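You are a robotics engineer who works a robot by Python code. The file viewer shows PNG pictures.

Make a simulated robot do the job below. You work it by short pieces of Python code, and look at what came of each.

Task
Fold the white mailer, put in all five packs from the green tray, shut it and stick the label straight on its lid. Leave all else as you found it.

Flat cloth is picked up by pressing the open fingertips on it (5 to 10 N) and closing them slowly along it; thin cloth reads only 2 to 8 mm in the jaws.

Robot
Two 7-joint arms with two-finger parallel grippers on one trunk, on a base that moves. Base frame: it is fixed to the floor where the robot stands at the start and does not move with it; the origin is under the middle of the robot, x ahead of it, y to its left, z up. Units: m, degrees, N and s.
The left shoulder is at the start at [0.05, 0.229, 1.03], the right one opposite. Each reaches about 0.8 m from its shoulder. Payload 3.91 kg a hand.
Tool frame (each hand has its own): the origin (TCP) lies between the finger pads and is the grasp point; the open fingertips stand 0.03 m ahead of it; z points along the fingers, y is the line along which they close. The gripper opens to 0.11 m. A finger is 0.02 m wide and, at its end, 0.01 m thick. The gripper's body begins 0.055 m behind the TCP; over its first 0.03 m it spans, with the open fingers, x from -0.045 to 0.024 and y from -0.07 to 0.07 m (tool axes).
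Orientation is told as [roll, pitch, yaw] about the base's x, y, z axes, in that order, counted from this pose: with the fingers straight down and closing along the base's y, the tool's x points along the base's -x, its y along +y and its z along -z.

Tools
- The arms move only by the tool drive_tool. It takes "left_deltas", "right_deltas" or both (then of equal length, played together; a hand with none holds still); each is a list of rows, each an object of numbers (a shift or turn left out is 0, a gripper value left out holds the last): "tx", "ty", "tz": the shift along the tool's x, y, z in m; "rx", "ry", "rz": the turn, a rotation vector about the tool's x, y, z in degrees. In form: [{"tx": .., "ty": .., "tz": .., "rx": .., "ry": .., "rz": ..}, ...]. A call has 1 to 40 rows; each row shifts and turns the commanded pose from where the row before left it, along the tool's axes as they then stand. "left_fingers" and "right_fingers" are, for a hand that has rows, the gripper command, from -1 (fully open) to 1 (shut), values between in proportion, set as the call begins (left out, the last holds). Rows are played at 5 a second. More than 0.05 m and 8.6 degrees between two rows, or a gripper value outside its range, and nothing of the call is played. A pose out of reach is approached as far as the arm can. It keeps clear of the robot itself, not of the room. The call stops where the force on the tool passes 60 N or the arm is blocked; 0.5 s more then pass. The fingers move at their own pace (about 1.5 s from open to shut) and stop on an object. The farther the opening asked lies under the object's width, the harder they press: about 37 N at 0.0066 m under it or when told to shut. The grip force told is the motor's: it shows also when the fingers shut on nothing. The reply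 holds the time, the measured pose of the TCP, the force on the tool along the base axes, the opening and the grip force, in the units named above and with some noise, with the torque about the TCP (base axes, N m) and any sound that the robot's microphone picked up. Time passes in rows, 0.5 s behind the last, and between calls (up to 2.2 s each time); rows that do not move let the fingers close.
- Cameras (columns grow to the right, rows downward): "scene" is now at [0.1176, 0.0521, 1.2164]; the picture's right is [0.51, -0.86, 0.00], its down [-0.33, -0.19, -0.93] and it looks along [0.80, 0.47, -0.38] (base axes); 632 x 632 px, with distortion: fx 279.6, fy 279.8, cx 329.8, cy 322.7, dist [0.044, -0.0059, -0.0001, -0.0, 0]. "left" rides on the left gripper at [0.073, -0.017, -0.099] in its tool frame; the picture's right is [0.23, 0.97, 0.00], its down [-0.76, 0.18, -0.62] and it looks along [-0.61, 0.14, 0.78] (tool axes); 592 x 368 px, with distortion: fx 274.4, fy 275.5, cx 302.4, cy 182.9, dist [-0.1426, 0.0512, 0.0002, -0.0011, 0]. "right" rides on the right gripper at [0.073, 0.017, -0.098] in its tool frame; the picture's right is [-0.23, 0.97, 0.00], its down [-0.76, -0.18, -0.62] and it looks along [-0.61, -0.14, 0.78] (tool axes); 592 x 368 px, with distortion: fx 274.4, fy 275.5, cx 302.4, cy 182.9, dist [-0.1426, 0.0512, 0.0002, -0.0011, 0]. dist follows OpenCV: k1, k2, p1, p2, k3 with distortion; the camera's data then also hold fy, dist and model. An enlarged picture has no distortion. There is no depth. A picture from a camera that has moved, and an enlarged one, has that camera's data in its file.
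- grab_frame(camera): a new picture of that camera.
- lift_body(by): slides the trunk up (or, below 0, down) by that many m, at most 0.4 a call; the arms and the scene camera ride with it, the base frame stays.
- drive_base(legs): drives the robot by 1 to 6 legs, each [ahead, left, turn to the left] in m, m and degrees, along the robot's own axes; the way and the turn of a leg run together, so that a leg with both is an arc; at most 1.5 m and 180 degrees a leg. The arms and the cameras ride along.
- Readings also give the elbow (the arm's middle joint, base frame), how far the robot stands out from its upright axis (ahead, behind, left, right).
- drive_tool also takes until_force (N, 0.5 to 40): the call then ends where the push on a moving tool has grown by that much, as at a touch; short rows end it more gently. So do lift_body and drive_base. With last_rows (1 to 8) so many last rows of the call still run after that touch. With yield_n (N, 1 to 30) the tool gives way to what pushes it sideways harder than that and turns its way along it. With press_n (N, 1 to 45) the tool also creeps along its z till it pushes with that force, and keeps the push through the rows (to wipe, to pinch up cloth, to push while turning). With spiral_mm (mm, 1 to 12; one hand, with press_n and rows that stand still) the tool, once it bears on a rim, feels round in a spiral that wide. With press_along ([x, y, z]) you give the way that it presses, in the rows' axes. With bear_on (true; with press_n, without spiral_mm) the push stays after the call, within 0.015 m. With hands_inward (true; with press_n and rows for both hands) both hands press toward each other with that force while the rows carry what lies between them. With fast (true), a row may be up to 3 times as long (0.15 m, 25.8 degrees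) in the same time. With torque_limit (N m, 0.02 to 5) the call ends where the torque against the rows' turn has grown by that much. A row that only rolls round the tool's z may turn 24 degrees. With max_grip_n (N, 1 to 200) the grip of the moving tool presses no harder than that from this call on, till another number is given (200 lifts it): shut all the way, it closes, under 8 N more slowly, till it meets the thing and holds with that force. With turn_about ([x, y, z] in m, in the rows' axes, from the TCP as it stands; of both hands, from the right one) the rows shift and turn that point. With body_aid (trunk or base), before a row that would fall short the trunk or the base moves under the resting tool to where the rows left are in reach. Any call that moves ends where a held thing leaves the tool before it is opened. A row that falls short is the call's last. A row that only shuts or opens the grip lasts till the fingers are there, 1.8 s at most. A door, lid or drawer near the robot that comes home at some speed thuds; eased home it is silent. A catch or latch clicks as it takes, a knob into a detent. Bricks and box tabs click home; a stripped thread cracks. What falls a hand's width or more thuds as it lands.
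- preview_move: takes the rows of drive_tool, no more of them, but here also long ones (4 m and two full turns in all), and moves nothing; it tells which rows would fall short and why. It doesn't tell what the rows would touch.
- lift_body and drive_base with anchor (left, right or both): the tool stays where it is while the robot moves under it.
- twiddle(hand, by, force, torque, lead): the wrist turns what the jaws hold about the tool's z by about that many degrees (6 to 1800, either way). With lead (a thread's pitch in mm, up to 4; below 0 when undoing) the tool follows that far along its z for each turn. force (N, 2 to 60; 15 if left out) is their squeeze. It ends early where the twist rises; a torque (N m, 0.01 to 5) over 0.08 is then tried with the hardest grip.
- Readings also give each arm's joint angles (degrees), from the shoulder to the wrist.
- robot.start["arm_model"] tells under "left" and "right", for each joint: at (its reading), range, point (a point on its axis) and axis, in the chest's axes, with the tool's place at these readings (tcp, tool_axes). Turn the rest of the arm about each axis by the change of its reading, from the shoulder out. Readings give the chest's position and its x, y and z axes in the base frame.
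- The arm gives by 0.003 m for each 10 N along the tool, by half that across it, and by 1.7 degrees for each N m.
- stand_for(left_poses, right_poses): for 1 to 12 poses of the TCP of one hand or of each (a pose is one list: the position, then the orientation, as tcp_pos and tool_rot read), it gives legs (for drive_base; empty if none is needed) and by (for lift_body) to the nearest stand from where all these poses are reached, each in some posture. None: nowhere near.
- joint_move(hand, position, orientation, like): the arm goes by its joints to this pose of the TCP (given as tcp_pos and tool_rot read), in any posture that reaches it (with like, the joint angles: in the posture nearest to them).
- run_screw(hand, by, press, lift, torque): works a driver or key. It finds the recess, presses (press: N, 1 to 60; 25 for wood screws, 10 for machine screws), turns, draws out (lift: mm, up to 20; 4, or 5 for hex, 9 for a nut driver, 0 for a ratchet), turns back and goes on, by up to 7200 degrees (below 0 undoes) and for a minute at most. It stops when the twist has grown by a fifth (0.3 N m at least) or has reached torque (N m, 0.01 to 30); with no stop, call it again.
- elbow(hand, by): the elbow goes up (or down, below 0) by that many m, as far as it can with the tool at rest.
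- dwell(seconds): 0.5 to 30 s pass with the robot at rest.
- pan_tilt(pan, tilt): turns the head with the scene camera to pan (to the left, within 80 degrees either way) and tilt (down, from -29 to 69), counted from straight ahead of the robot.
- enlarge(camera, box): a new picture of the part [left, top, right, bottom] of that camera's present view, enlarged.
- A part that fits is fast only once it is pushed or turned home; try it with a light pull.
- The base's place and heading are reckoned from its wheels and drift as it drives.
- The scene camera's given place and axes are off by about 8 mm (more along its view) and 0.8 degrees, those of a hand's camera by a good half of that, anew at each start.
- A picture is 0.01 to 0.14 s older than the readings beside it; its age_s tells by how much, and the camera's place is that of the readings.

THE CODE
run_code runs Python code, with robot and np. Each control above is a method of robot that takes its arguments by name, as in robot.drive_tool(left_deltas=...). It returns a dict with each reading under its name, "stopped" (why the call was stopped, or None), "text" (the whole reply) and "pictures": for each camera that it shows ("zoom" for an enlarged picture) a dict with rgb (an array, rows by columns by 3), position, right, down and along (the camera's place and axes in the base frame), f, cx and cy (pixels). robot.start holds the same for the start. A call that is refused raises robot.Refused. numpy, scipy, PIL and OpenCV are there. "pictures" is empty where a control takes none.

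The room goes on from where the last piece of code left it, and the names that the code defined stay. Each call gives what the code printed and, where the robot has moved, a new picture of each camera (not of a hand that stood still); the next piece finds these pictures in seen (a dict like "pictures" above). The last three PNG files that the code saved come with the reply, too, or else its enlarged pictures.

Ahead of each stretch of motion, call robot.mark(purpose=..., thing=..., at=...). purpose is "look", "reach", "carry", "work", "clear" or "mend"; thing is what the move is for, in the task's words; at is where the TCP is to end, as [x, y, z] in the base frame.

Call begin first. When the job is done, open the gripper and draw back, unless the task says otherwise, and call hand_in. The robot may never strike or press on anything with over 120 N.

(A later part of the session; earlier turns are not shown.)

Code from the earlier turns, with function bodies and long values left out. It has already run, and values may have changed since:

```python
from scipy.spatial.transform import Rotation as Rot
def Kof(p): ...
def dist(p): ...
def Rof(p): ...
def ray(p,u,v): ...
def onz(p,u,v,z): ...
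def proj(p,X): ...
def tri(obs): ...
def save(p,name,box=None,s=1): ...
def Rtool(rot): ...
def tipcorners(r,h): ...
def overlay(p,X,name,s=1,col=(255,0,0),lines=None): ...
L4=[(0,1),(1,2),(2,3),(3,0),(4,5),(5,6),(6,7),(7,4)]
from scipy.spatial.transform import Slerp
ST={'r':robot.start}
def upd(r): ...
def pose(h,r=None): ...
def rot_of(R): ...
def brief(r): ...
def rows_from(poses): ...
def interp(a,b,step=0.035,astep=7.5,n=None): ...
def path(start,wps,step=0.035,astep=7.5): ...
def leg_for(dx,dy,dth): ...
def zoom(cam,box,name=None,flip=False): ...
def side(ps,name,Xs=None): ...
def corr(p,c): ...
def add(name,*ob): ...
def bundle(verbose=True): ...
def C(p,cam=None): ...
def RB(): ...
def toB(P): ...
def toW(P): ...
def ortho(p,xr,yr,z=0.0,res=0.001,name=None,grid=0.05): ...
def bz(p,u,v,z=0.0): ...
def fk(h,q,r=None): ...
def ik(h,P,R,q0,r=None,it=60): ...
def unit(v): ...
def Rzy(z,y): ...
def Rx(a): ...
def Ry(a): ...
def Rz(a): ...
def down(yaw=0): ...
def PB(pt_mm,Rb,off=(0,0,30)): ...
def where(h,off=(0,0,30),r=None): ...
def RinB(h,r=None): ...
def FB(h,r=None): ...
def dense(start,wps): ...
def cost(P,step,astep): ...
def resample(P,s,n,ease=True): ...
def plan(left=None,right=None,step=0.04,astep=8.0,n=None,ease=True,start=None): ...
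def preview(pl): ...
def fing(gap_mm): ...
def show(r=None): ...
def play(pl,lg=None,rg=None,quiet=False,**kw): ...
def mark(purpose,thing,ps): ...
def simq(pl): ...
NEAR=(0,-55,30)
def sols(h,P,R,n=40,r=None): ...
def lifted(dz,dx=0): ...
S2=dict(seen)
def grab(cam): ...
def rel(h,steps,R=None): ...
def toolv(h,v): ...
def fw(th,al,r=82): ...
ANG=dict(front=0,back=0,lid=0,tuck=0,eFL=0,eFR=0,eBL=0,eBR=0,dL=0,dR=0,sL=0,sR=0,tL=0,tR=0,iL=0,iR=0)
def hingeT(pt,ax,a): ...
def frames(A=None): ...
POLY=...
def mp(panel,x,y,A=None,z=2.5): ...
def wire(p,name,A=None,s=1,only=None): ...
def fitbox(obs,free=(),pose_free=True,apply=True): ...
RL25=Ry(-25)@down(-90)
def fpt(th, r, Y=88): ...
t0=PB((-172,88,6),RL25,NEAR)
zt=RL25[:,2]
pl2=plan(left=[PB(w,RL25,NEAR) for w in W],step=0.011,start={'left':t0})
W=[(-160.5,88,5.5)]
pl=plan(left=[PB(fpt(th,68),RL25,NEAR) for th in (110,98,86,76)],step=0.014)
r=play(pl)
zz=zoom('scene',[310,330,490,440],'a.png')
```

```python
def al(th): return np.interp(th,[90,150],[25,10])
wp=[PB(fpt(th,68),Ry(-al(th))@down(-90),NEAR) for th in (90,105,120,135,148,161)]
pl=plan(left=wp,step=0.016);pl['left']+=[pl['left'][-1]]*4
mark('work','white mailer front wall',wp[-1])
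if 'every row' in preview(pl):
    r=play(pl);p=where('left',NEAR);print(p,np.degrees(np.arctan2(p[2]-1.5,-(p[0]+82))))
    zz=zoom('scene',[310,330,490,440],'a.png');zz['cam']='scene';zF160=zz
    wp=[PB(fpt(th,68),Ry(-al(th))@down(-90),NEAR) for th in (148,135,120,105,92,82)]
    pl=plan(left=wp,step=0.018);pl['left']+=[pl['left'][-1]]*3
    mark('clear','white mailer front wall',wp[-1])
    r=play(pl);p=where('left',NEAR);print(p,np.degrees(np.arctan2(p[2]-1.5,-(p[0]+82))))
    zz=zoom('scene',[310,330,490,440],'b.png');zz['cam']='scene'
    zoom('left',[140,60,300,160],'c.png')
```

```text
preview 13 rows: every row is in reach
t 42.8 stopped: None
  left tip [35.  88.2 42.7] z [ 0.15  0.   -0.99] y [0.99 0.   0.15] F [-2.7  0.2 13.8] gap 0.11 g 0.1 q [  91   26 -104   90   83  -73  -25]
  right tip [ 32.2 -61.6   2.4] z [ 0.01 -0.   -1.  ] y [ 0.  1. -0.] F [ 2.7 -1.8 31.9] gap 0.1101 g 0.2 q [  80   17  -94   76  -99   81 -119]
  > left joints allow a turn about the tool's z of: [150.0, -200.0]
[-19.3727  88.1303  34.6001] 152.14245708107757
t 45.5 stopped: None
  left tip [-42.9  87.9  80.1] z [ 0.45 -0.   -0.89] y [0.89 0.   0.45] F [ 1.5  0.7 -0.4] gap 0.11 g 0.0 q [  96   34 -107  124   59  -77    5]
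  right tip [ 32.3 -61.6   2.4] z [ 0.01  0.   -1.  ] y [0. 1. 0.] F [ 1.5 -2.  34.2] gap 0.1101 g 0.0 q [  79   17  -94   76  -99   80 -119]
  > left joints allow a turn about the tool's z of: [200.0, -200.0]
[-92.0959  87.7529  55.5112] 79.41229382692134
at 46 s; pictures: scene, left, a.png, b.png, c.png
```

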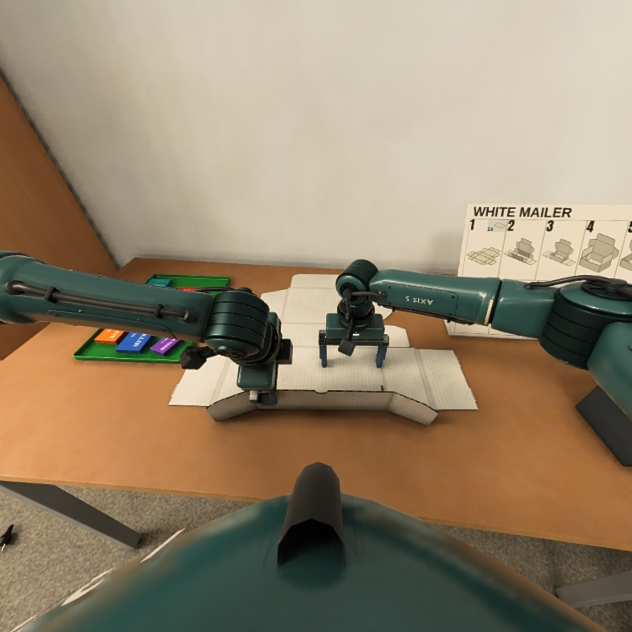

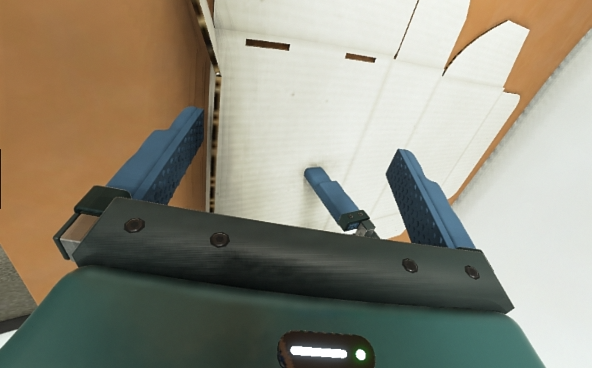

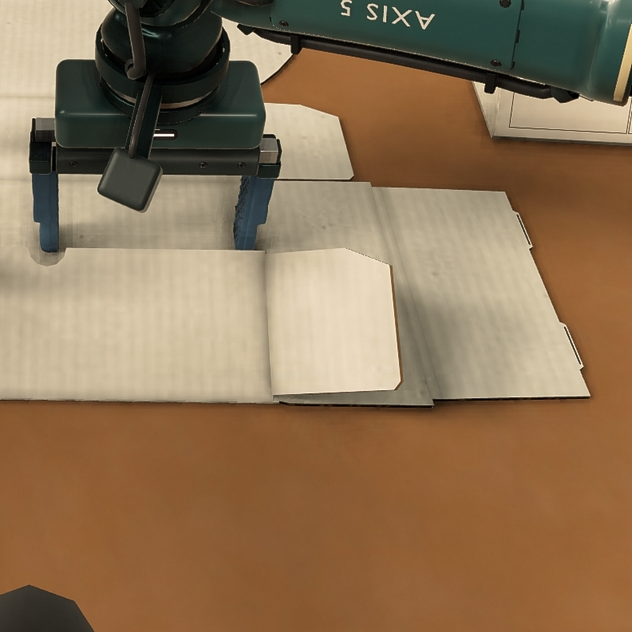

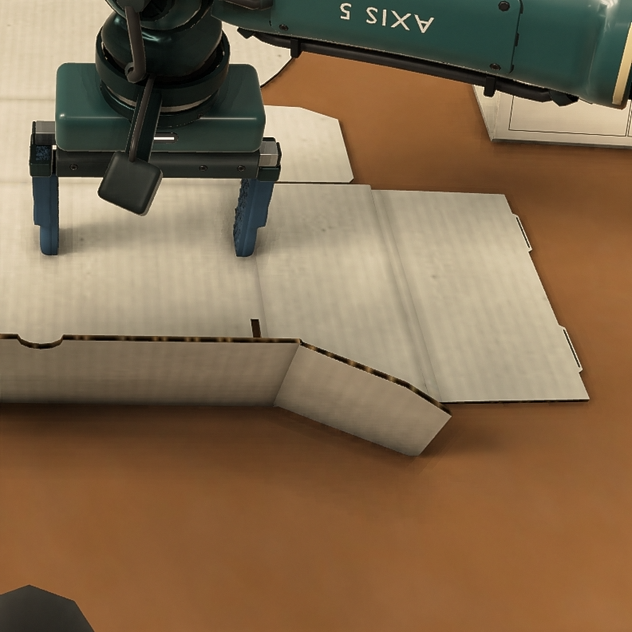

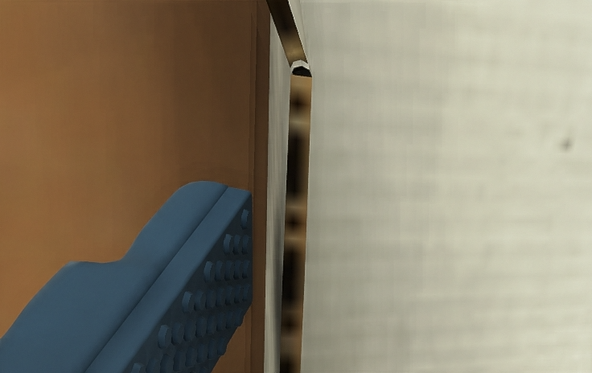

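```python
zz2=zoom('scene',[170,340,320,440],'b.png');zz2['cam']='scene'
zz3=zoom('scene',[380,370,450,440],'c.png');zz3['cam']='scene'
fitbox([(zz,589,399,'iR',-75.5,-299),(zz,505,195,'iR',75.5,-299),(zz,255,319,'base',-27,-121.7),(zz,337,119,'eBR',146,-202.5),(zz,298,339,'front',-164,-125.5),(zz,451,413,'eFR',-146.5,-202.5),(zz,419,455,'eFR',-88.5,-202.5)],free=('front','eFR'))
A=dict(ANG)
ANG.update(front=155)
fitbox([(zF160,590,397,'iR',-75.5,-299),(zF160,505,192,'iR',75.5,-299),(zF160,337,116,'eBR',146,-202.5),(zF160,265,251,'front',-164,-125.5),(zF160,391,265,'eFR',-146.5,-202.5),(zF160,401,384,'eFR',-88.5,-202.5)],free=('front','eFR'),apply=False)
ANG.update(A)
wire(zz,'a.png')
```

```text
shift [ 0.44  1.61 -0.43] {'front': 80.8, 'eFR': -21.6} res mm [ 0.3  0.3 -0.2 -0.8 -1.   0.7  0.7 -0.4  0.2 -0.1  0.3 -0.  -0.3 -0. ]
shift [ 0.97  0.1  -0.12] {'front': 152.3, 'eFR': -46.0} res mm [-0.1 -0.5  0.1 -0.8  1.  -0.4 -0.7  0.9 -0.4  0.8  0.2  0. ]
at 46 s; pictures: b.png, c.png, a.png
```

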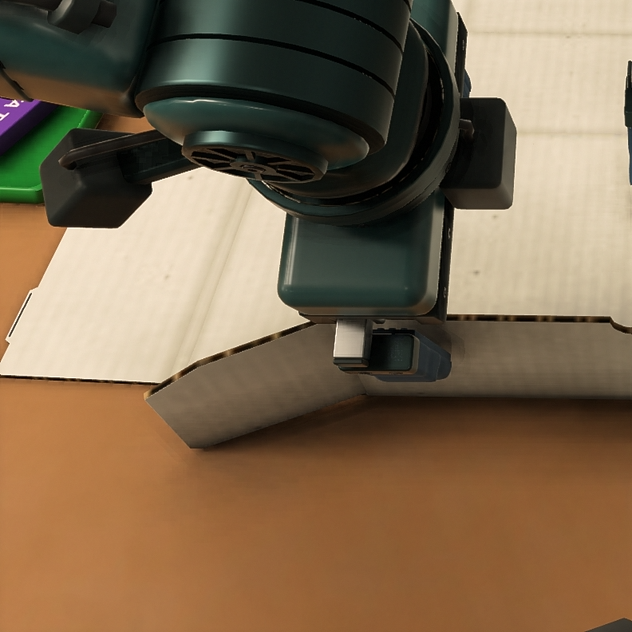

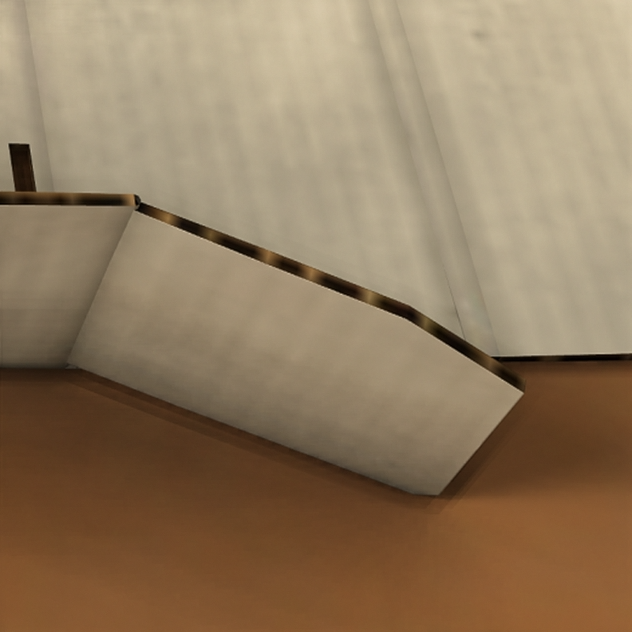

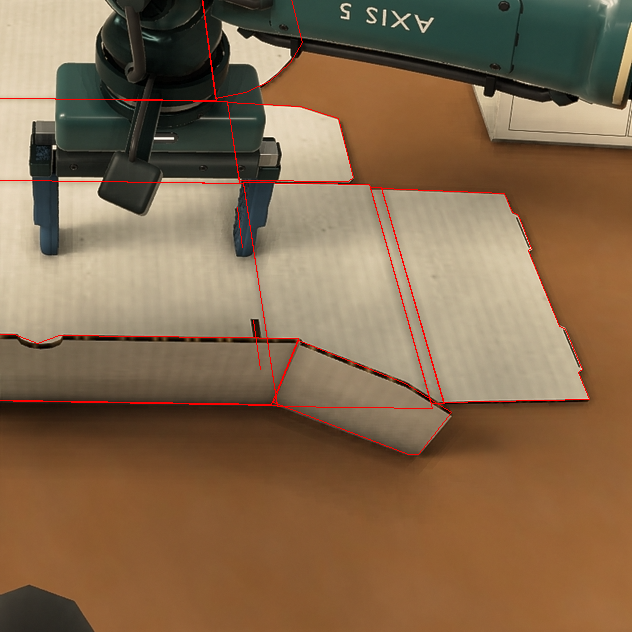

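```python
ANG['eFL']=ANG['eFR']
def boxpts(x,y,z,d=8):
    g=[np.linspace(a,b,max(2,int(np.ceil((b-a)/d))+1)) for a,b in(x,y,z)]
    G=np.stack(np.meshgrid(*g,indexing='ij'),-1).reshape(-1,3)
    m=np.zeros(len(G),bool)
    for i,(a,b) in enumerate((x,y,z)): m|=np.isclose(G[:,i],a)|np.isclose(G[:,i],b)
    return G[m]
def handpts(h,gap):
    g=gap/2;D={}
    for s,n in((1,'f+'),(-1,'f-')):
        P=np.r_[boxpts((-10,10),(g,g+10),(5,30),5),boxpts((-10,10),(g,g+14),(-43,5),6),boxpts((-12,12),(g,g+16),(-56,-43),8)];P[:,1]*=s;D[n]=P
    D['body']=np.r_[boxpts((-24,24),(-70,70),(-105,-55)),boxpts((-45,-24),(-25,25),(-110,-55))]
    cy=-17 if h=='left' else 17
    D['cam']=boxpts((55,103),(cy-24,cy+24),(-132,-88))
    a=np.linspace(0,2*np.pi,24,endpoint=False)
    D['wrist']=np.array([[44*np.cos(t),44*np.sin(t),z] for t in a for z in np.arange(-230,-104,10)])
    return D
from matplotlib.path import Path as MPath
def polydist(P,poly):
    V=np.array(poly,float);A=V;B=np.roll(V,-1,0);AB=B-A
    t=np.clip(((P[:,None,:2]-A)*AB).sum(-1)/(AB**2).sum(-1),0,1)
    d=np.linalg.norm(P[:,None,:2]-(A+t[...,None]*AB),axis=-1).min(1)
    d[MPath(V).contains_points(P[:,:2])]=0
    return np.hypot(d,P[:,2]-1.5)-1.5
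def clear(h,ps,gap,A=None,lim=8,skip=()):
    P,R=ps;Pb=toB(P)*1000;Rb=RB().T@R;T=frames(A);out={}
    for n,X in handpts(h,gap).items():
        W=X@Rb.T+Pb
        if W[:,2].min()<lim: out[n+'/table']=round(float(W[:,2].min()+0.7))
        for k,poly in POLY.items():
            if k in skip or (n,k) in skip: continue
            Ti=np.linalg.inv(T[k]);d=polydist(W@Ti[:3,:3].T+Ti[:3,3],poly).min()
            if d<lim: out[n+'/'+k]=round(float(d))
    return out
def earpose(th,e,beta=15,x=135,y=170,gap=3,s=1):
    T=frames({'back':th,'eBL':e})['eBL'];b=np.radians(beta)
    Rl=Rzy([-np.sin(b),-np.cos(b),0],[0,0,1])
    return PB((T@[x,y,1.5,1])[:3],T[:3,:3]@Rl,(0,-gap/2+1.5,0))
q=ST['r']['left_joint angles']
for dx in (0.06,0.09):
  rr=lifted(0,dx);print('dx',dx)
  q=[85,25,-100,70,80,-70,-100]
  for th,e in [(0,50),(20,47),(40,38),(60,26),(75,14),(90,0),(110,-8),(130,-22)]:
    ps=earpose(th,e);q,err,pts=ik('left',*ps,q,rr)
    print(th,e,q.round(0),'%.4f'%err,(toB(pts[3])*1000).round(0),clear('left',ps,3,{'back':th,'eBL':e},skip=(('f+','eBL'),('f-','eBL'))))
```

```text
Traceback (most recent call last):
  File "code35", line 19, in <module>
    from matplotlib.path import Path as MPath
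ModuleNotFoundError: No module named 'matplotlib'
at 46 s; pictures: none, as the robot has not moved
```

```python
def polydist(P,poly):
    V=np.array(poly,float);A=V;B=np.roll(V,-1,0);AB=B-A
    t=np.clip(((P[:,None,:2]-A)*AB).sum(-1)/(AB**2).sum(-1),0,1)
    d=np.linalg.norm(P[:,None,:2]-(A+t[...,None]*AB),axis=-1).min(1)
    x,y=P[:,0:1],P[:,1:2]
    cr=((A[:,1]>y)!=(B[:,1]>y))&(x<A[:,0]+(y-A[:,1])*AB[:,0]/np.where(AB[:,1]==0,1e-9,AB[:,1]))
    d[cr.sum(1)%2==1]=0
    return np.hypot(d,P[:,2]-1.5)-1.5
def clear(h,ps,gap,A=None,lim=8,skip=()):
    P,R=ps;Pb=toB(P)*1000;Rb=RB().T@R;T=frames(A);out={}
    for n,X in handpts(h,gap).items():
        W=X@Rb.T+Pb
        if W[:,2].min()<lim: out[n+'/table']=round(float(W[:,2].min()+0.7))
        for k,poly in POLY.items():
            if k in skip or (n,k) in skip: continue
            Ti=np.linalg.inv(T[k]);d=polydist(W@Ti[:3,:3].T+Ti[:3,3],poly).min()
            if d<lim: out[n+'/'+k]=round(float(d))
    return out
def earpose(th,e,beta=15,x=135,y=170,gap=3,s=1):
    T=frames({'back':th,'eBL':e})['eBL'];b=np.radians(beta)
    Rl=Rzy([-np.sin(b),-np.cos(b),0],[0,0,1])
    return PB((T@[x,y,1.5,1])[:3],T[:3,:3]@Rl,(0,-gap/2+1.5,0))
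for dx in (0.06,0.09):
  rr=lifted(0,dx);print('dx',dx)
  q=[85,25,-100,70,80,-70,-100]
  for th,e in [(0,50),(20,47),(40,38),(60,26),(75,14),(90,0),(110,-8),(130,-22)]:
    ps=earpose(th,e);q,err,pts=ik('left',*ps,q,rr)
    print(th,e,q.round(0),'%.4f'%err,(toB(pts[3])*1000).round(0),clear('left',ps,3,{'back':th,'eBL':e},skip=(('f+','eBL'),('f-','eBL'))))
```

```text
dx 0.06
0 50 [  65.   24.  -61.   42.  103.  -92. -171.] 0.0120 [-110.  324.  213.] {'f-/table': 5}
20 47 [  53.   35.  -49.   71.   95.  -79. -171.] 0.0105 [-162.  382.  180.] {}
40 38 [  36.   37.  -31.   84.   90.  -72. -171.] 0.0951 [-215.  392.  132.] {}
60 26 [  24.   28.  -12.   85.   90.  -77. -171.] 0.2418 [-248.  358.   85.] {}
75 14 [  24.   20.   -1.   78.   90.  -88. -171.] 0.3679 [-241.  320.   70.] {}
90 0 [  29.   17.    1.   68.   90. -100. -171.] 0.4867 [-214.  305.   80.] {}
110 -8 [  28.   18.    0.   70.   90. -102. -171.] 0.5917 [-220.  309.   78.] {}
130 -22 [  30.   23.   -8.   74.   90. -101. -171.] 0.6906 [-215.  331.   90.] {}
dx 0.09
0 50 [  63.   32.  -67.   57.  109.  -87. -168.] 0.0000 [-100.  363.  212.] {'f-/table': 5}
20 47 [  52.   42.  -55.   81.   99.  -74. -169.] 0.0000 [-151.  410.  189.] {}
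40 38 [  31.   40.  -29.   92.   90.  -70. -171.] 0.0799 [-209.  407.  129.] {}
60 26 [  18.   30.   -9.   93.   90.  -76. -171.] 0.2304 [-245.  365.   77.] {}
75 14 [  18.   20.    1.   86.   90.  -89. -171.] 0.3558 [-239.  321.   57.] {}
90 0 [  23.   17.    4.   77.   90. -101. -171.] 0.4707 [-212.  304.   63.] {}
110 -8 [  22.   17.    3.   79.   90. -103. -171.] 0.5765 [-217.  307.   62.] {}
130 -22 [  24.   23.   -5.   83.   90. -102. -171.] 0.6754 [-213.  333.   75.] {}
at 46 s; pictures: none, as the robot has not moved
```

```python
t=PB((-85,92,112),down(-90))
mark('clear','white mailer front wall',t)
pl=plan(left=[PB((-100,88,100),Ry(-15)@down(-90),NEAR),t],step=0.03)
play(pl,quiet=True)
mark('carry','white mailer',PB((-58,-42,3),down(0)))
steps=[np.array([-90,20,0])*w for w in (0.06,0.12,0.16,0.16,0.16,0.16,0.12,0.06)]
r=upd(robot.drive_tool(right_deltas=[{}]+rel('right',steps),press_n=16));show(r)
zA=zoom('scene',[140,330,320,480],'a.png');zA['cam']='scene'
zB=zoom('scene',[320,330,500,480],'b.png');zB['cam']='scene'
```

```text
t 49.1 stopped: None
  left tip [-84.   92.1 114.3] z [-0. -0. -1.] y [ 1. -0. -0.] F [ 0.7 -0.7  0.1] gap 0.11 g 0.1 q [  99   35 -100  113   96  -83  -14]
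  right tip [-58.8 -44.7   1.8] z [ 0.01  0.   -1.  ] y [-0.02  1.    0.  ] F [ 6.5 -2.5 16.6] gap 0.1098 g 0.0 q [  79   21  -96   98 -102   82 -102]
  > right joints allow a turn about the tool's z of: [290.0, -70.0]
at 49 s; pictures: scene, right, left, a.png, b.png
```

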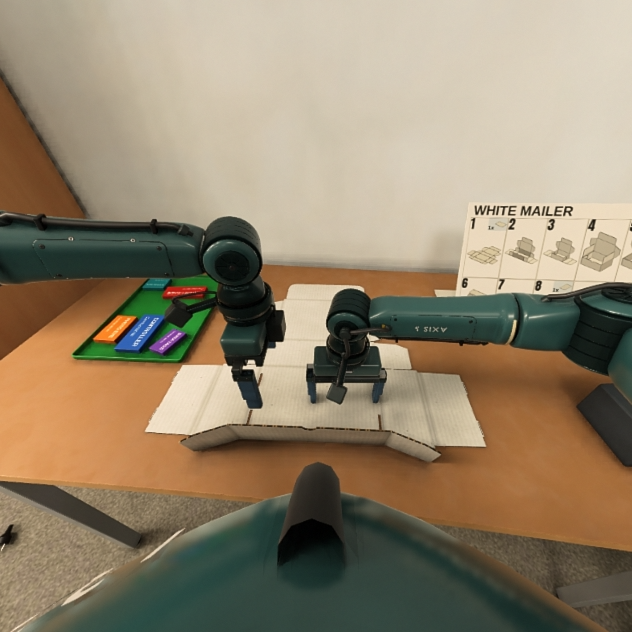

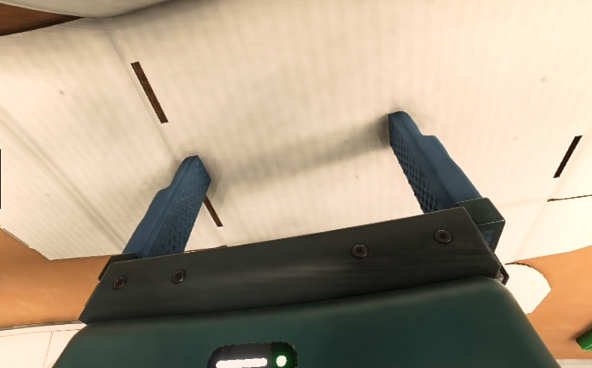

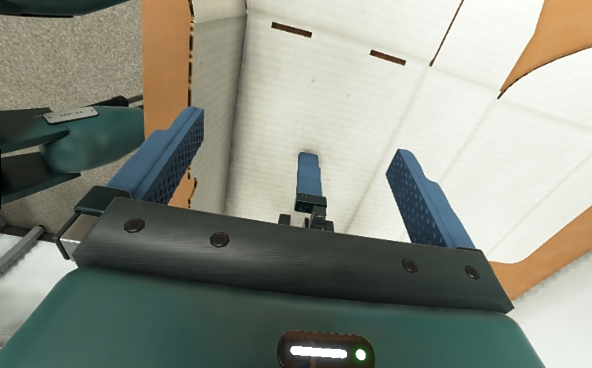

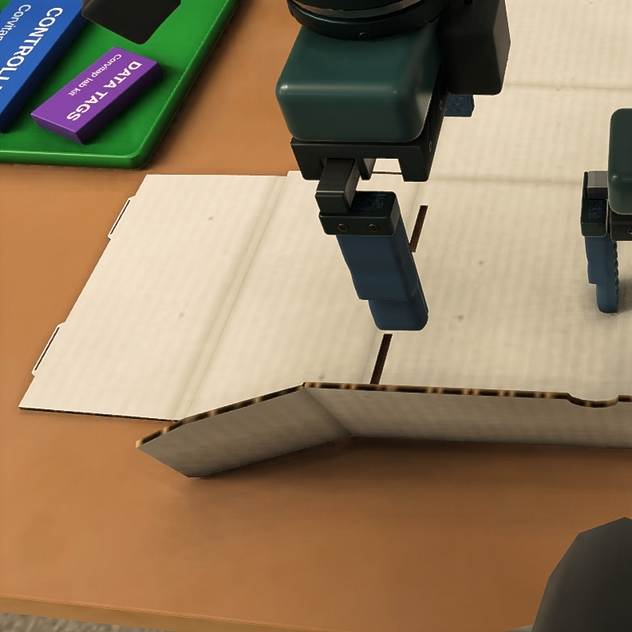

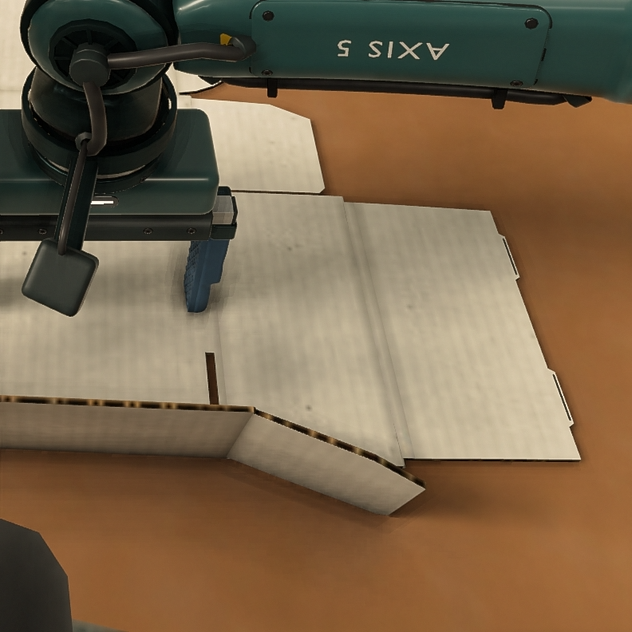

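```python
fitbox([(zA,19,407,'iL',-75.5,299),(zA,146,175,'iL',75.5,299),(zA,388,334,'base',-27,121.7),(zA,423,206,'base',60,121.7),(zB,580,459,'iR',-75.5,-299),(zB,490,211,'iR',75.5,-299),(zB,210,352,'base',-27,-121.7),(zB,310,118,'eBR',146,-202.5),(zB,252,407,'front',-164,-125.5),(zA,304,382,'front',-164,125.5),(zB,426,486,'eFR',-146.5,-202.5),(zA,136,443,'eFL',-146.5,202.5)],free=('front','eFR','eFL'))
for k in seen: seen[k]['cam']=k
wire(seen['left'],'a.png',s=1.5);wire(seen['right'],'b.png',s=1.5)
print(where('left'),where('right'),toB(ST['r']['chest position']))
OUT=(0,55,30)
RE=Rx(3)@down(180)
print(RE)
tR=PB((122,-208,6),RE,OUT)
tLh=PB((5,72,8),down(-90))
pl=plan(right=[PB((35,-85,30),down(-15)),PB((80,-150,45),down(-95)),PB((122,-154,35),down(-172)),tR],left=[PB((0,74,70),down(-90)),tLh],step=0.04,astep=8.4)
preview(pl);simq(pl)
for p in pl['right'][::2]: print(clear('right',p,110),end=' ')
print(clear('left',tLh,110))
```

```text
shift [-62.29  11.87  -1.57] {'front': 78.8, 'eFR': -18.8, 'eFL': -18.0} res mm [-1.2 -0.3 -0.7 -0.8 -0.7  0.3  0.1 -1.   1.1 -0.3  0.9 -1.  -0.1  0.5
  0.6 -0.4  1.2 -0.4 -0.6 -0.2  0.6  0.1 -1.2 -0.1]
[-23.9217  79.6026 114.3001] [  5.086  -56.4734   1.8007] [-0.4164 -0.0411  0.3275]
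[[ 1.     -0.      0.    ]
 [-0.     -0.9986  0.0523]
 [-0.     -0.0523 -0.9986]]
preview 23 rows: every row is in reach
left 0 [ 99.  35. -99. 113.  95. -84. -14.] err 0.0000 elbow [-121.  363.  366.] wrist [-24.  80. 334.]
left 4 [ 96.  34. -98. 111.  93. -83. -15.] err 0.0000 elbow [-117.  359.  352.] wrist [-15.  78. 318.]
left 8 [ 93.  33. -98. 109.  90. -83. -17.] err 0.0000 elbow [-113.  354.  337.] wrist [ -6.  75. 301.]
left 12 [ 90.  32. -98. 107.  87. -82. -18.] err 0.0000 elbow [-110.  350.  323.] wrist [  1.  74. 282.]
left 16 [ 86.  32. -98. 105.  84. -82. -18.] err 0.0000 elbow [-110.  348.  307.] wrist [  2.  73. 261.]
left 20 [ 83.  31. -97. 104.  81. -81. -19.] err 0.0000 elbow [-110.  346.  292.] wrist [  4.  72. 241.]
left 23 [ 81.  31. -97. 103.  80. -80. -19.] err 0.0000 elbow [-111.  344.  281.] wrist [  5.  72. 228.]
right 0 [  80.   21.  -97.   98. -101.   81. -102.] err 0.0000 elbow [ -61. -346.  273.] wrist [  4. -57. 222.]
right 4 [ 85.  26. -97.  95. -95.  81. -81.] err 0.0000 elbow [ -65. -371.  301.] wrist [ 42. -94. 252.]
right 8 [ 87.  29. -98.  93. -93.  81. -53.] err 0.0000 elbow [ -71. -387.  309.] wrist [  60. -121.  258.]
right 12 [ 88.  31. -98.  91. -92.  81. -25.] err 0.0000 elbow [ -77. -401.  314.] wrist [  79. -148.  265.]
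right 16 [ 87.  30. -98.  86. -92.  80.   5.] err 0.0000 elbow [ -73. -394.  311.] wrist [  97. -152.  261.]
right 20 [ 87.  28. -98.  81. -91.  80.  35.] err 0.0000 elbow [ -70. -385.  308.] wrist [ 115. -153.  257.]
right 23 [ 83.  28. -97.  78. -92.  76.  52.] err 0.0000 elbow [ -72. -386.  290.] wrist [ 122. -165.  229.]
{'f+/table': 2, 'f+/base': -1, 'f-/table': 2, 'f-/base': -1, 'f-/sR': 5} {} {} {} {} {} {} {} {} {} {} {} {'f+/base': 5, 'f-/base': 5}
at 49 s; pictures: scene, a.png, b.png
```

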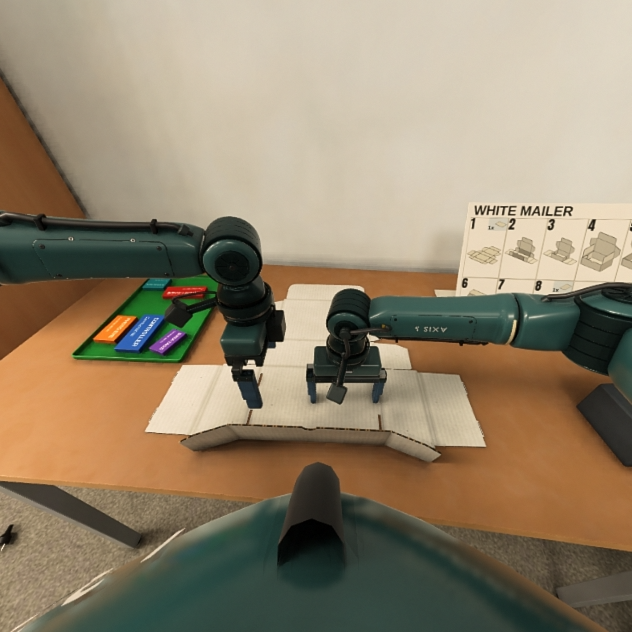

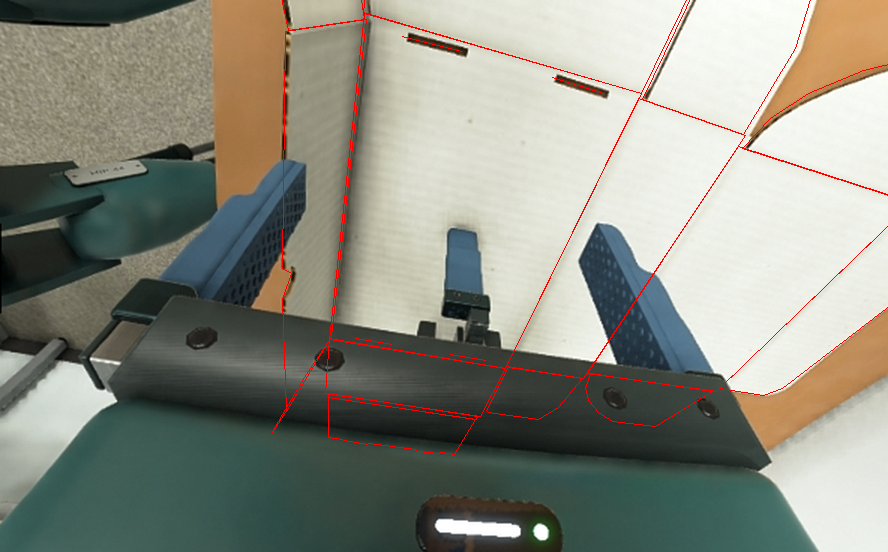

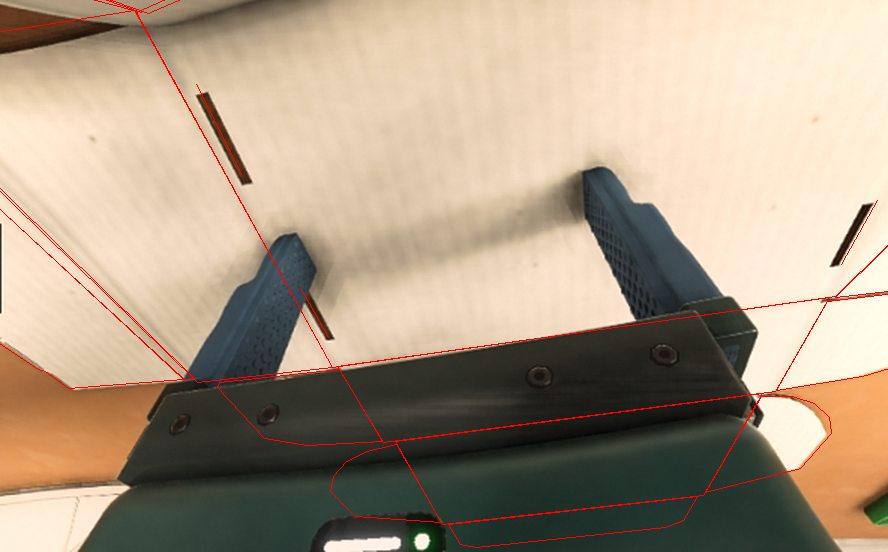

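```python
def earposeR(th,e,beta=12,x=135,y=178,gap=3):
    T=frames({'back':th,'eBR':e})['eBR'];b=np.radians(beta)
    Rl=Rzy([-np.sin(b),np.cos(b),0],[0,0,-1])
    return PB((T@[x,-y,1.5,1])[:3],T[:3,:3]@Rl,(0,gap/2-1.5,0))
q=[83,28,-97,78,-92,76,52]
for th,e in [(0,50),(20,47),(40,38),(60,26),(75,14),(90,0),(110,-8),(130,-22),(140,-30)]:
    ps=earposeR(th,e);q,err,pts=ik('right',*ps,q)
    print(th,e,q.round(0),'%.4f'%err,(toB(pts[3])*1000).round(0),(toB(pts[5])*1000).round(0),clear('right',ps,3,{'back':th,'eBR':e},lim=20,skip=(('f+','eBR'),('f-','eBR'))))
p=C(S2['scene'])
print('sheet',[ (toB(onz(p,u,v,0.80))*1000).round(0) for u,v in [(449,336),(632,341)]])
```

```text
0 50 [ 70.  32. -81.  59. -61.  76.  15.] 0.0000 [ -93. -405.  239.] [ 174. -279.  184.] {'f+/table': 11, 'f+/back': 20, 'f-/table': 19, 'f-/back': 20}
20 47 [ 67.  45. -78.  83. -70.  57.  14.] 0.0000 [-132. -463.  238.] [ 109. -288.  197.] {'f+/back': 20, 'f-/back': 20}
40 38 [ 56.  53. -71.  94. -70.  41.  -4.] 0.0000 [-176. -496.  220.] [  59. -313.  173.] {'f+/back': 20, 'f-/back': 20}
60 26 [ 41.  54. -58.  94. -55.  38. -43.] 0.0000 [-210. -502.  186.] [  38. -340.  134.] {'f+/back': 20, 'f-/back': 20}
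75 14 [ 34.  49. -48.  86. -47.  50. -72.] 0.0000 [-217. -486.  156.] [  50. -357.  106.] {'f+/back': 20, 'f-/back': 20, 'body/iR': 20}
90 0 [ 36.  43. -46.  76. -46.  67. -93.] 0.0000 [-198. -462.  144.] [  82. -364.   94.] {'f+/back': 20, 'f-/back': 20, 'body/iR': 19}
110 -8 [  35.   42.  -43.   77.  -50.   70. -111.] 0.0000 [-200. -460.  141.] [  82. -362.  100.] {'f+/back': 20, 'f-/back': 20, 'body/table': 18, 'body/iR': 15}
130 -22 [  39.   42.  -45.   79.  -59.   75. -126.] 0.0000 [-187. -458.  150.] [  91. -346.  130.] {'f+/back': 20, 'f-/back': 20, 'body/table': 19, 'body/iR': 15}
140 -30 [  41.   43.  -47.   83.  -66.   75. -130.] 0.0000 [-183. -463.  159.] [  88. -332.  152.] {'f+/back': 20, 'f-/back': 20}
sheet [array([ 198., -313.,   -0.]), array([ 202., -729.,   -0.])]
at 49 s; pictures: none, as the robot has not moved
```

```python
tR=PB((122,-208,10),RE,OUT)
pl=plan(right=[PB((25,-75,32),down(-15)),PB((80,-150,48),down(-95)),PB((122,-154,38),down(-172)),tR],left=[PB((0,74,70),down(-90)),tLh],step=0.04,astep=8.4)
mark('reach','white mailer back wall',tR)
play(pl)
r=upd(robot.drive_tool(left_deltas=[{}]*4,press_n=32,bear_on=True));show(r);print(where('right',OUT))
```

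```text
t 54.8 stopped: None
  left tip [ 3.2 72.4  7. ] z [-0.    0.01 -1.  ] y [ 1. -0. -0.] F [0.3 0.4 0.9] gap 0.11 g 0.0 q [  88   30 -106  103   85  -74  -18]
  right tip [ 120.4 -153.2    3.8] z [-0.01  0.05 -1.  ] y [ 0.01 -1.   -0.05] F [ 0.5 -0.7 -0.1] gap 0.1099 g 0.1 q [  73   28  -83   77 -102   84   50]
  > left joints allow a turn about the tool's z of: [150.0, -190.0]
  > right joints allow a turn about the tool's z of: [120.0, -220.0]
t 55.8 stopped: None
  left tip [ 2.5 71.   2.4] z [-0.    0.01 -1.  ] y [1. 0. 0.] F [-4.  4. 31.] gap 0.11 g 0.1 q [  87   29 -106  102   84  -74  -18]
  right tip [ 119.  -153.1    5.9] z [-0.01  0.05 -1.  ] y [ 0.01 -1.   -0.05] F [0.9 0.6 0.3] gap 0.1099 g 0.0 q [  73   28  -83   77 -102   84   50]
  > left joints allow a turn about the tool's z of: [150.0, -190.0]
[ 119.32   -207.9782    3.0631]
at 56 s; pictures: scene, right, left
```

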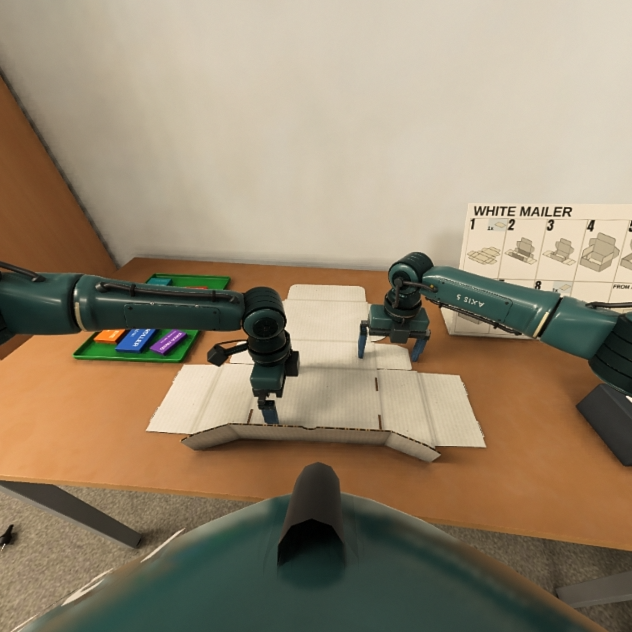

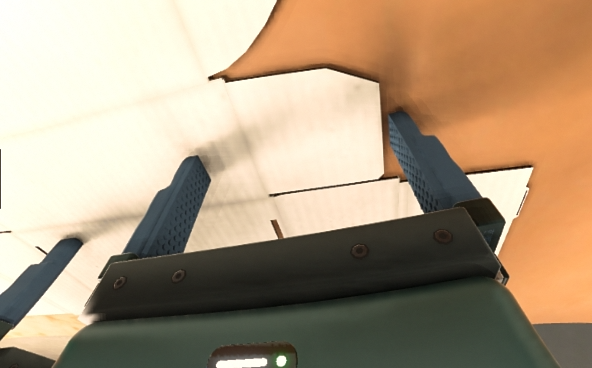

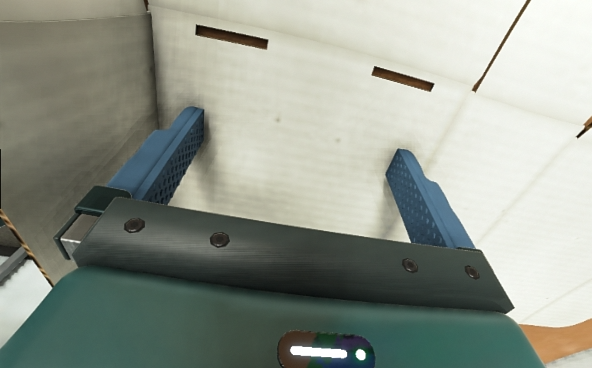

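```python
mark('work','white mailer back corner flap',PB((120,-195,33),RE,OUT))
r=upd(robot.drive_tool(right_deltas=rel('right',[(0,0,-1.2)]*8),until_force=2.5));print(where('right',OUT),FB('right'),r['stopped'])
r=upd(robot.drive_tool(right_deltas=[{}]*7,press_n=10,press_along=toolv('right',(0,1,0))));print(where('right',OUT),FB('right'))
def arcsteps(ths,r,u):
    u=np.array(u,float);P=[u*r*(1-np.cos(np.radians(t)))+[0,0,r*np.sin(np.radians(t))] for t in ths]
    return list(np.diff(P,axis=0))
if FB('right')[1]<-6:
    r=upd(robot.drive_tool(right_deltas=rel('right',arcsteps([0,.6,1.6,3,5,7.5,10.5,14,18,22,25,27],77,(0,1,0))),press_n=10,press_along=toolv('right',(0,1,0))));show(r);print(where('right',OUT))
zoom('right',[280,30,520,180],'a.png');zoom('scene',[350,300,450,400],'b.png');
```

```text
[ 118.2773 -207.9267    0.6631] [-0.3529  1.3984  0.6   ] stopped in row 3 (right hand): the force on the tool changed by as much as was asked; the commanded pose now lies on the row's line, as far along as the tool got
[ 119.4852 -204.1667   -0.4945] [ 1.035  -8.7492 -0.3   ]
t 61.0 stopped: None
  left tip [ 2.6 71.   2.4] z [-0.    0.01 -1.  ] y [ 1.  0. -0.] F [-4.3  6.2 32. ] gap 0.11 g 0.0 q [  87   29 -106  102   84  -74  -18]
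  right tip [ 119.5 -140.4   39.5] z [-0.    0.04 -1.  ] y [-0.   -1.   -0.04] F [ 0.9 -6.8  1.1] gap 0.1099 g 0.1 q [  76   26  -82   78 -101   88   53]
  > right joints allow a turn about the tool's z of: [120.0, -220.0]
[ 119.5098 -195.3468   37.411 ]
at 61 s; pictures: scene, right, a.png, b.png
```

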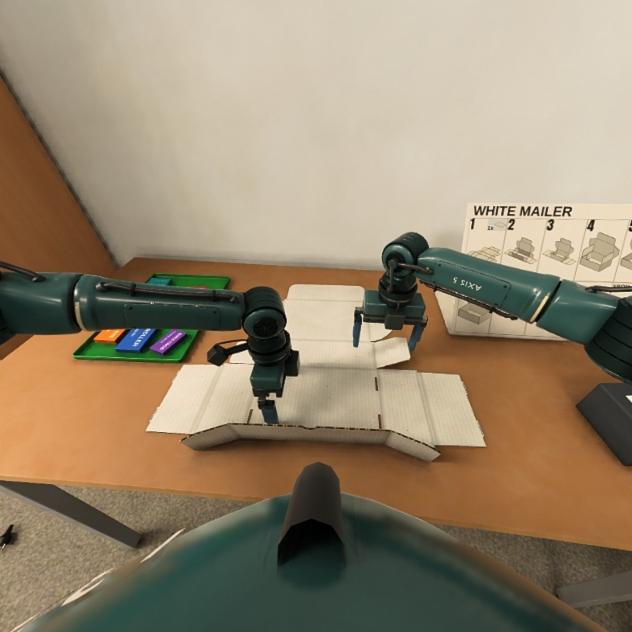

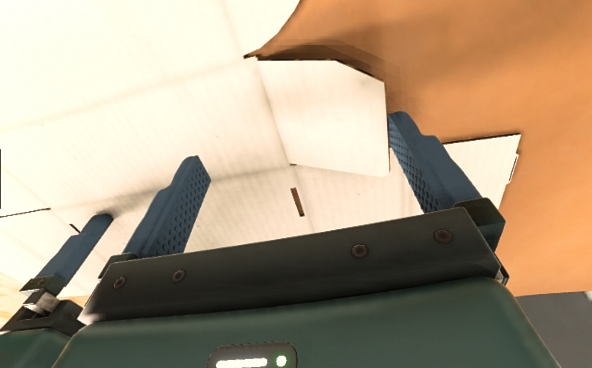

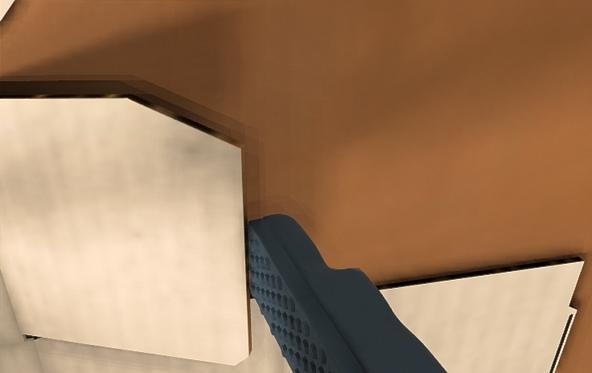

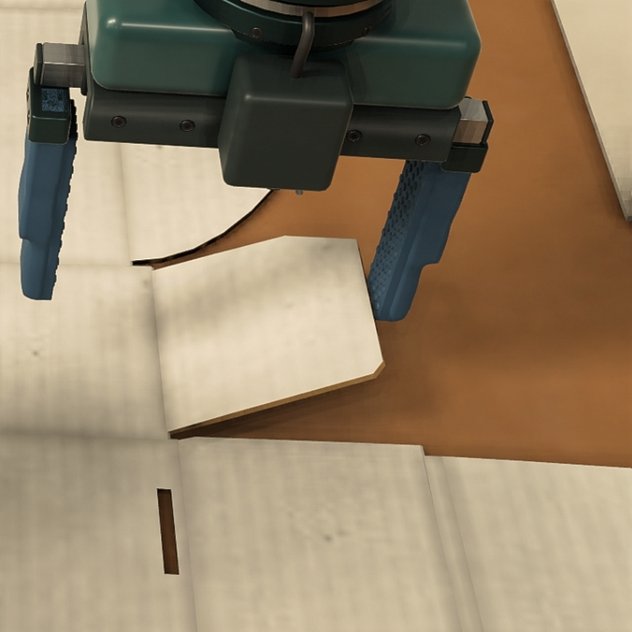

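```python
Rb_pinch=RB().T@earposeR(0,50)[1]
G=24;LOW=(0,G/2,30)
print(Rb_pinch)
P,R=pose('right')
t=(P+RB()@[0,-0.022,0.003],R)
mark('reach','white mailer back corner flap',PB((134,-212,10),Rb_pinch,LOW))
play(plan(right=[t],step=0.012),quiet=True)
Rmid=Slerp([0,1],Rot.from_matrix([RE,Rb_pinch]))
pl=plan(right=[PB((128,-215,48),Rmid(0.4).as_matrix()),PB((135,-228,40),Rmid(0.8).as_matrix()),PB((138,-222,22),Rb_pinch,LOW),PB((136,-211,10),Rb_pinch,LOW)],step=0.018,astep=6)
preview(pl);print(clear('right',pl['right'][-1],G,{'eBR':12},lim=15))
play(pl,rg=G);print(where('right',LOW))
zA=zoom('right',[180,20,420,170],'a.png');zA['cam']='right';zB=zoom('scene',[350,310,440,400],'b.png');zB['cam']='scene'
```

```text
[[ 0.9781 -0.     -0.2079]
 [ 0.1336 -0.766   0.6287]
 [-0.1593 -0.6428 -0.7493]]
preview 10 rows: every row is in reach
{'f+/table': 3, 'f+/eBR': 11, 'f-/eBR': 7}
t 64.8 stopped: None
  left tip [ 2.6 71.   2.4] z [-0.    0.01 -1.  ] y [ 1.  0. -0.] F [-3.8  5.7 31.6] gap 0.11 g 0.0 q [  87   29 -106  102   84  -74  -18]
  right tip [ 133.9 -200.4   18.1] z [-0.21  0.63 -0.75] y [ 0.   -0.77 -0.64] F [0.4 0.4 0. ] gap 0.0236 g 0.1 q [ 64  34 -66  53 -71  86  10]
  > right joints allow a turn about the tool's z of: [160.0, -180.0]
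[ 133.9541 -209.5899   10.406 ]
at 65 s; pictures: scene, right, a.png, b.png
```

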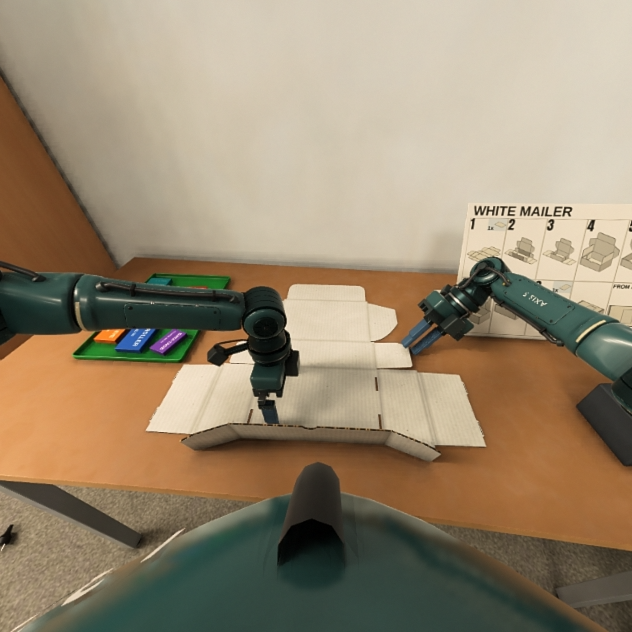

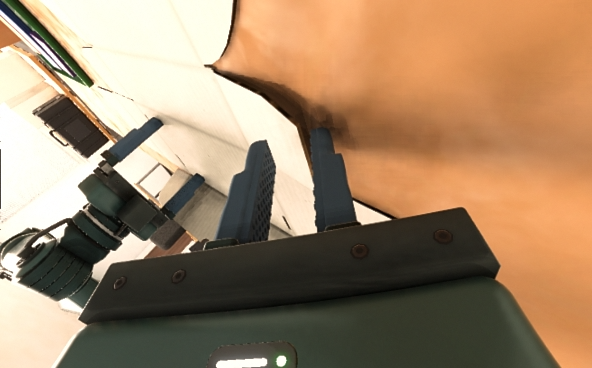

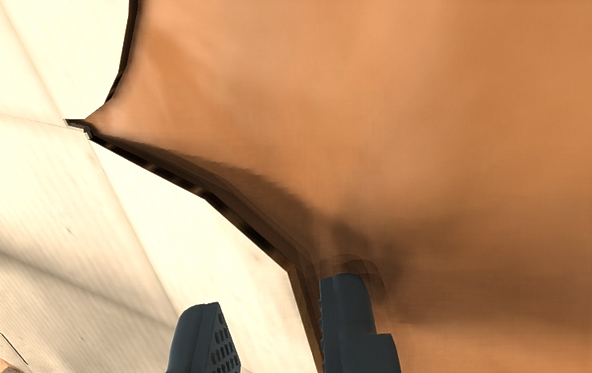

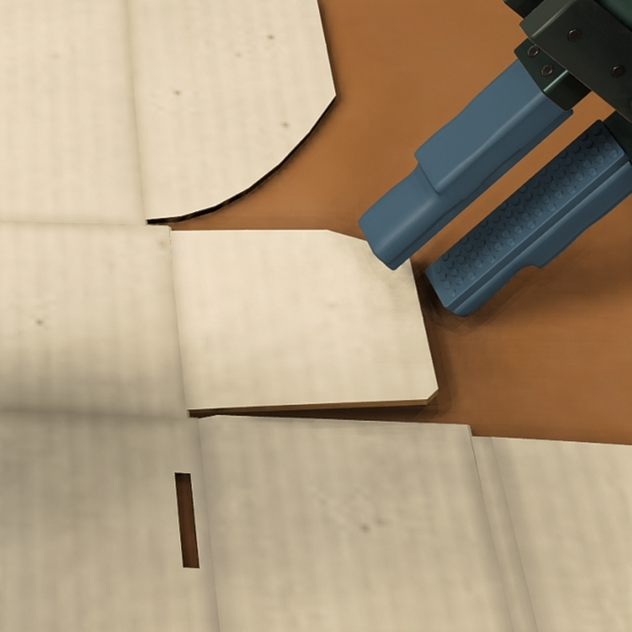

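```python
ANG['eBR']=10
fitbox([(zB,182,473,'base',60,-121.7),(zB,191,568,'base',27,-121.7),(zB,335,97,'dR',232,-190.5),(zB,470,425,'sR',82.5,-212),(zB,437,389,'eBR',88.5,-202.5),(zB,427,401,'eBR',84.5,-198.5),(zB,329,230,'eBR',158.5,-177.5),(zA,288,272,'eBR',146,-202.5),(zA,205,198,'eBR',158.5,-177.5)],free=('eBR',),apply=False)
wire(zB,'a.png',{'eBR':10});wire(zA,'b.png',{'eBR':10})
overlay(C(zB),tipcorners(ST['r'],'right'),'c.png',lines=L4)
```

```text
shift [-0.5  -0.37 -0.17] {'eBR': 5.3} res mm [ 0.1 -0.1 -0.1 -0.7  0.8 -0.3  0.4 -0.1  0.9  1.3  0.6  0.8 -0.2  0.5
 -1.3 -0.6 -1.8  0. ]
at 65 s; pictures: a.png, b.png, c.png
```

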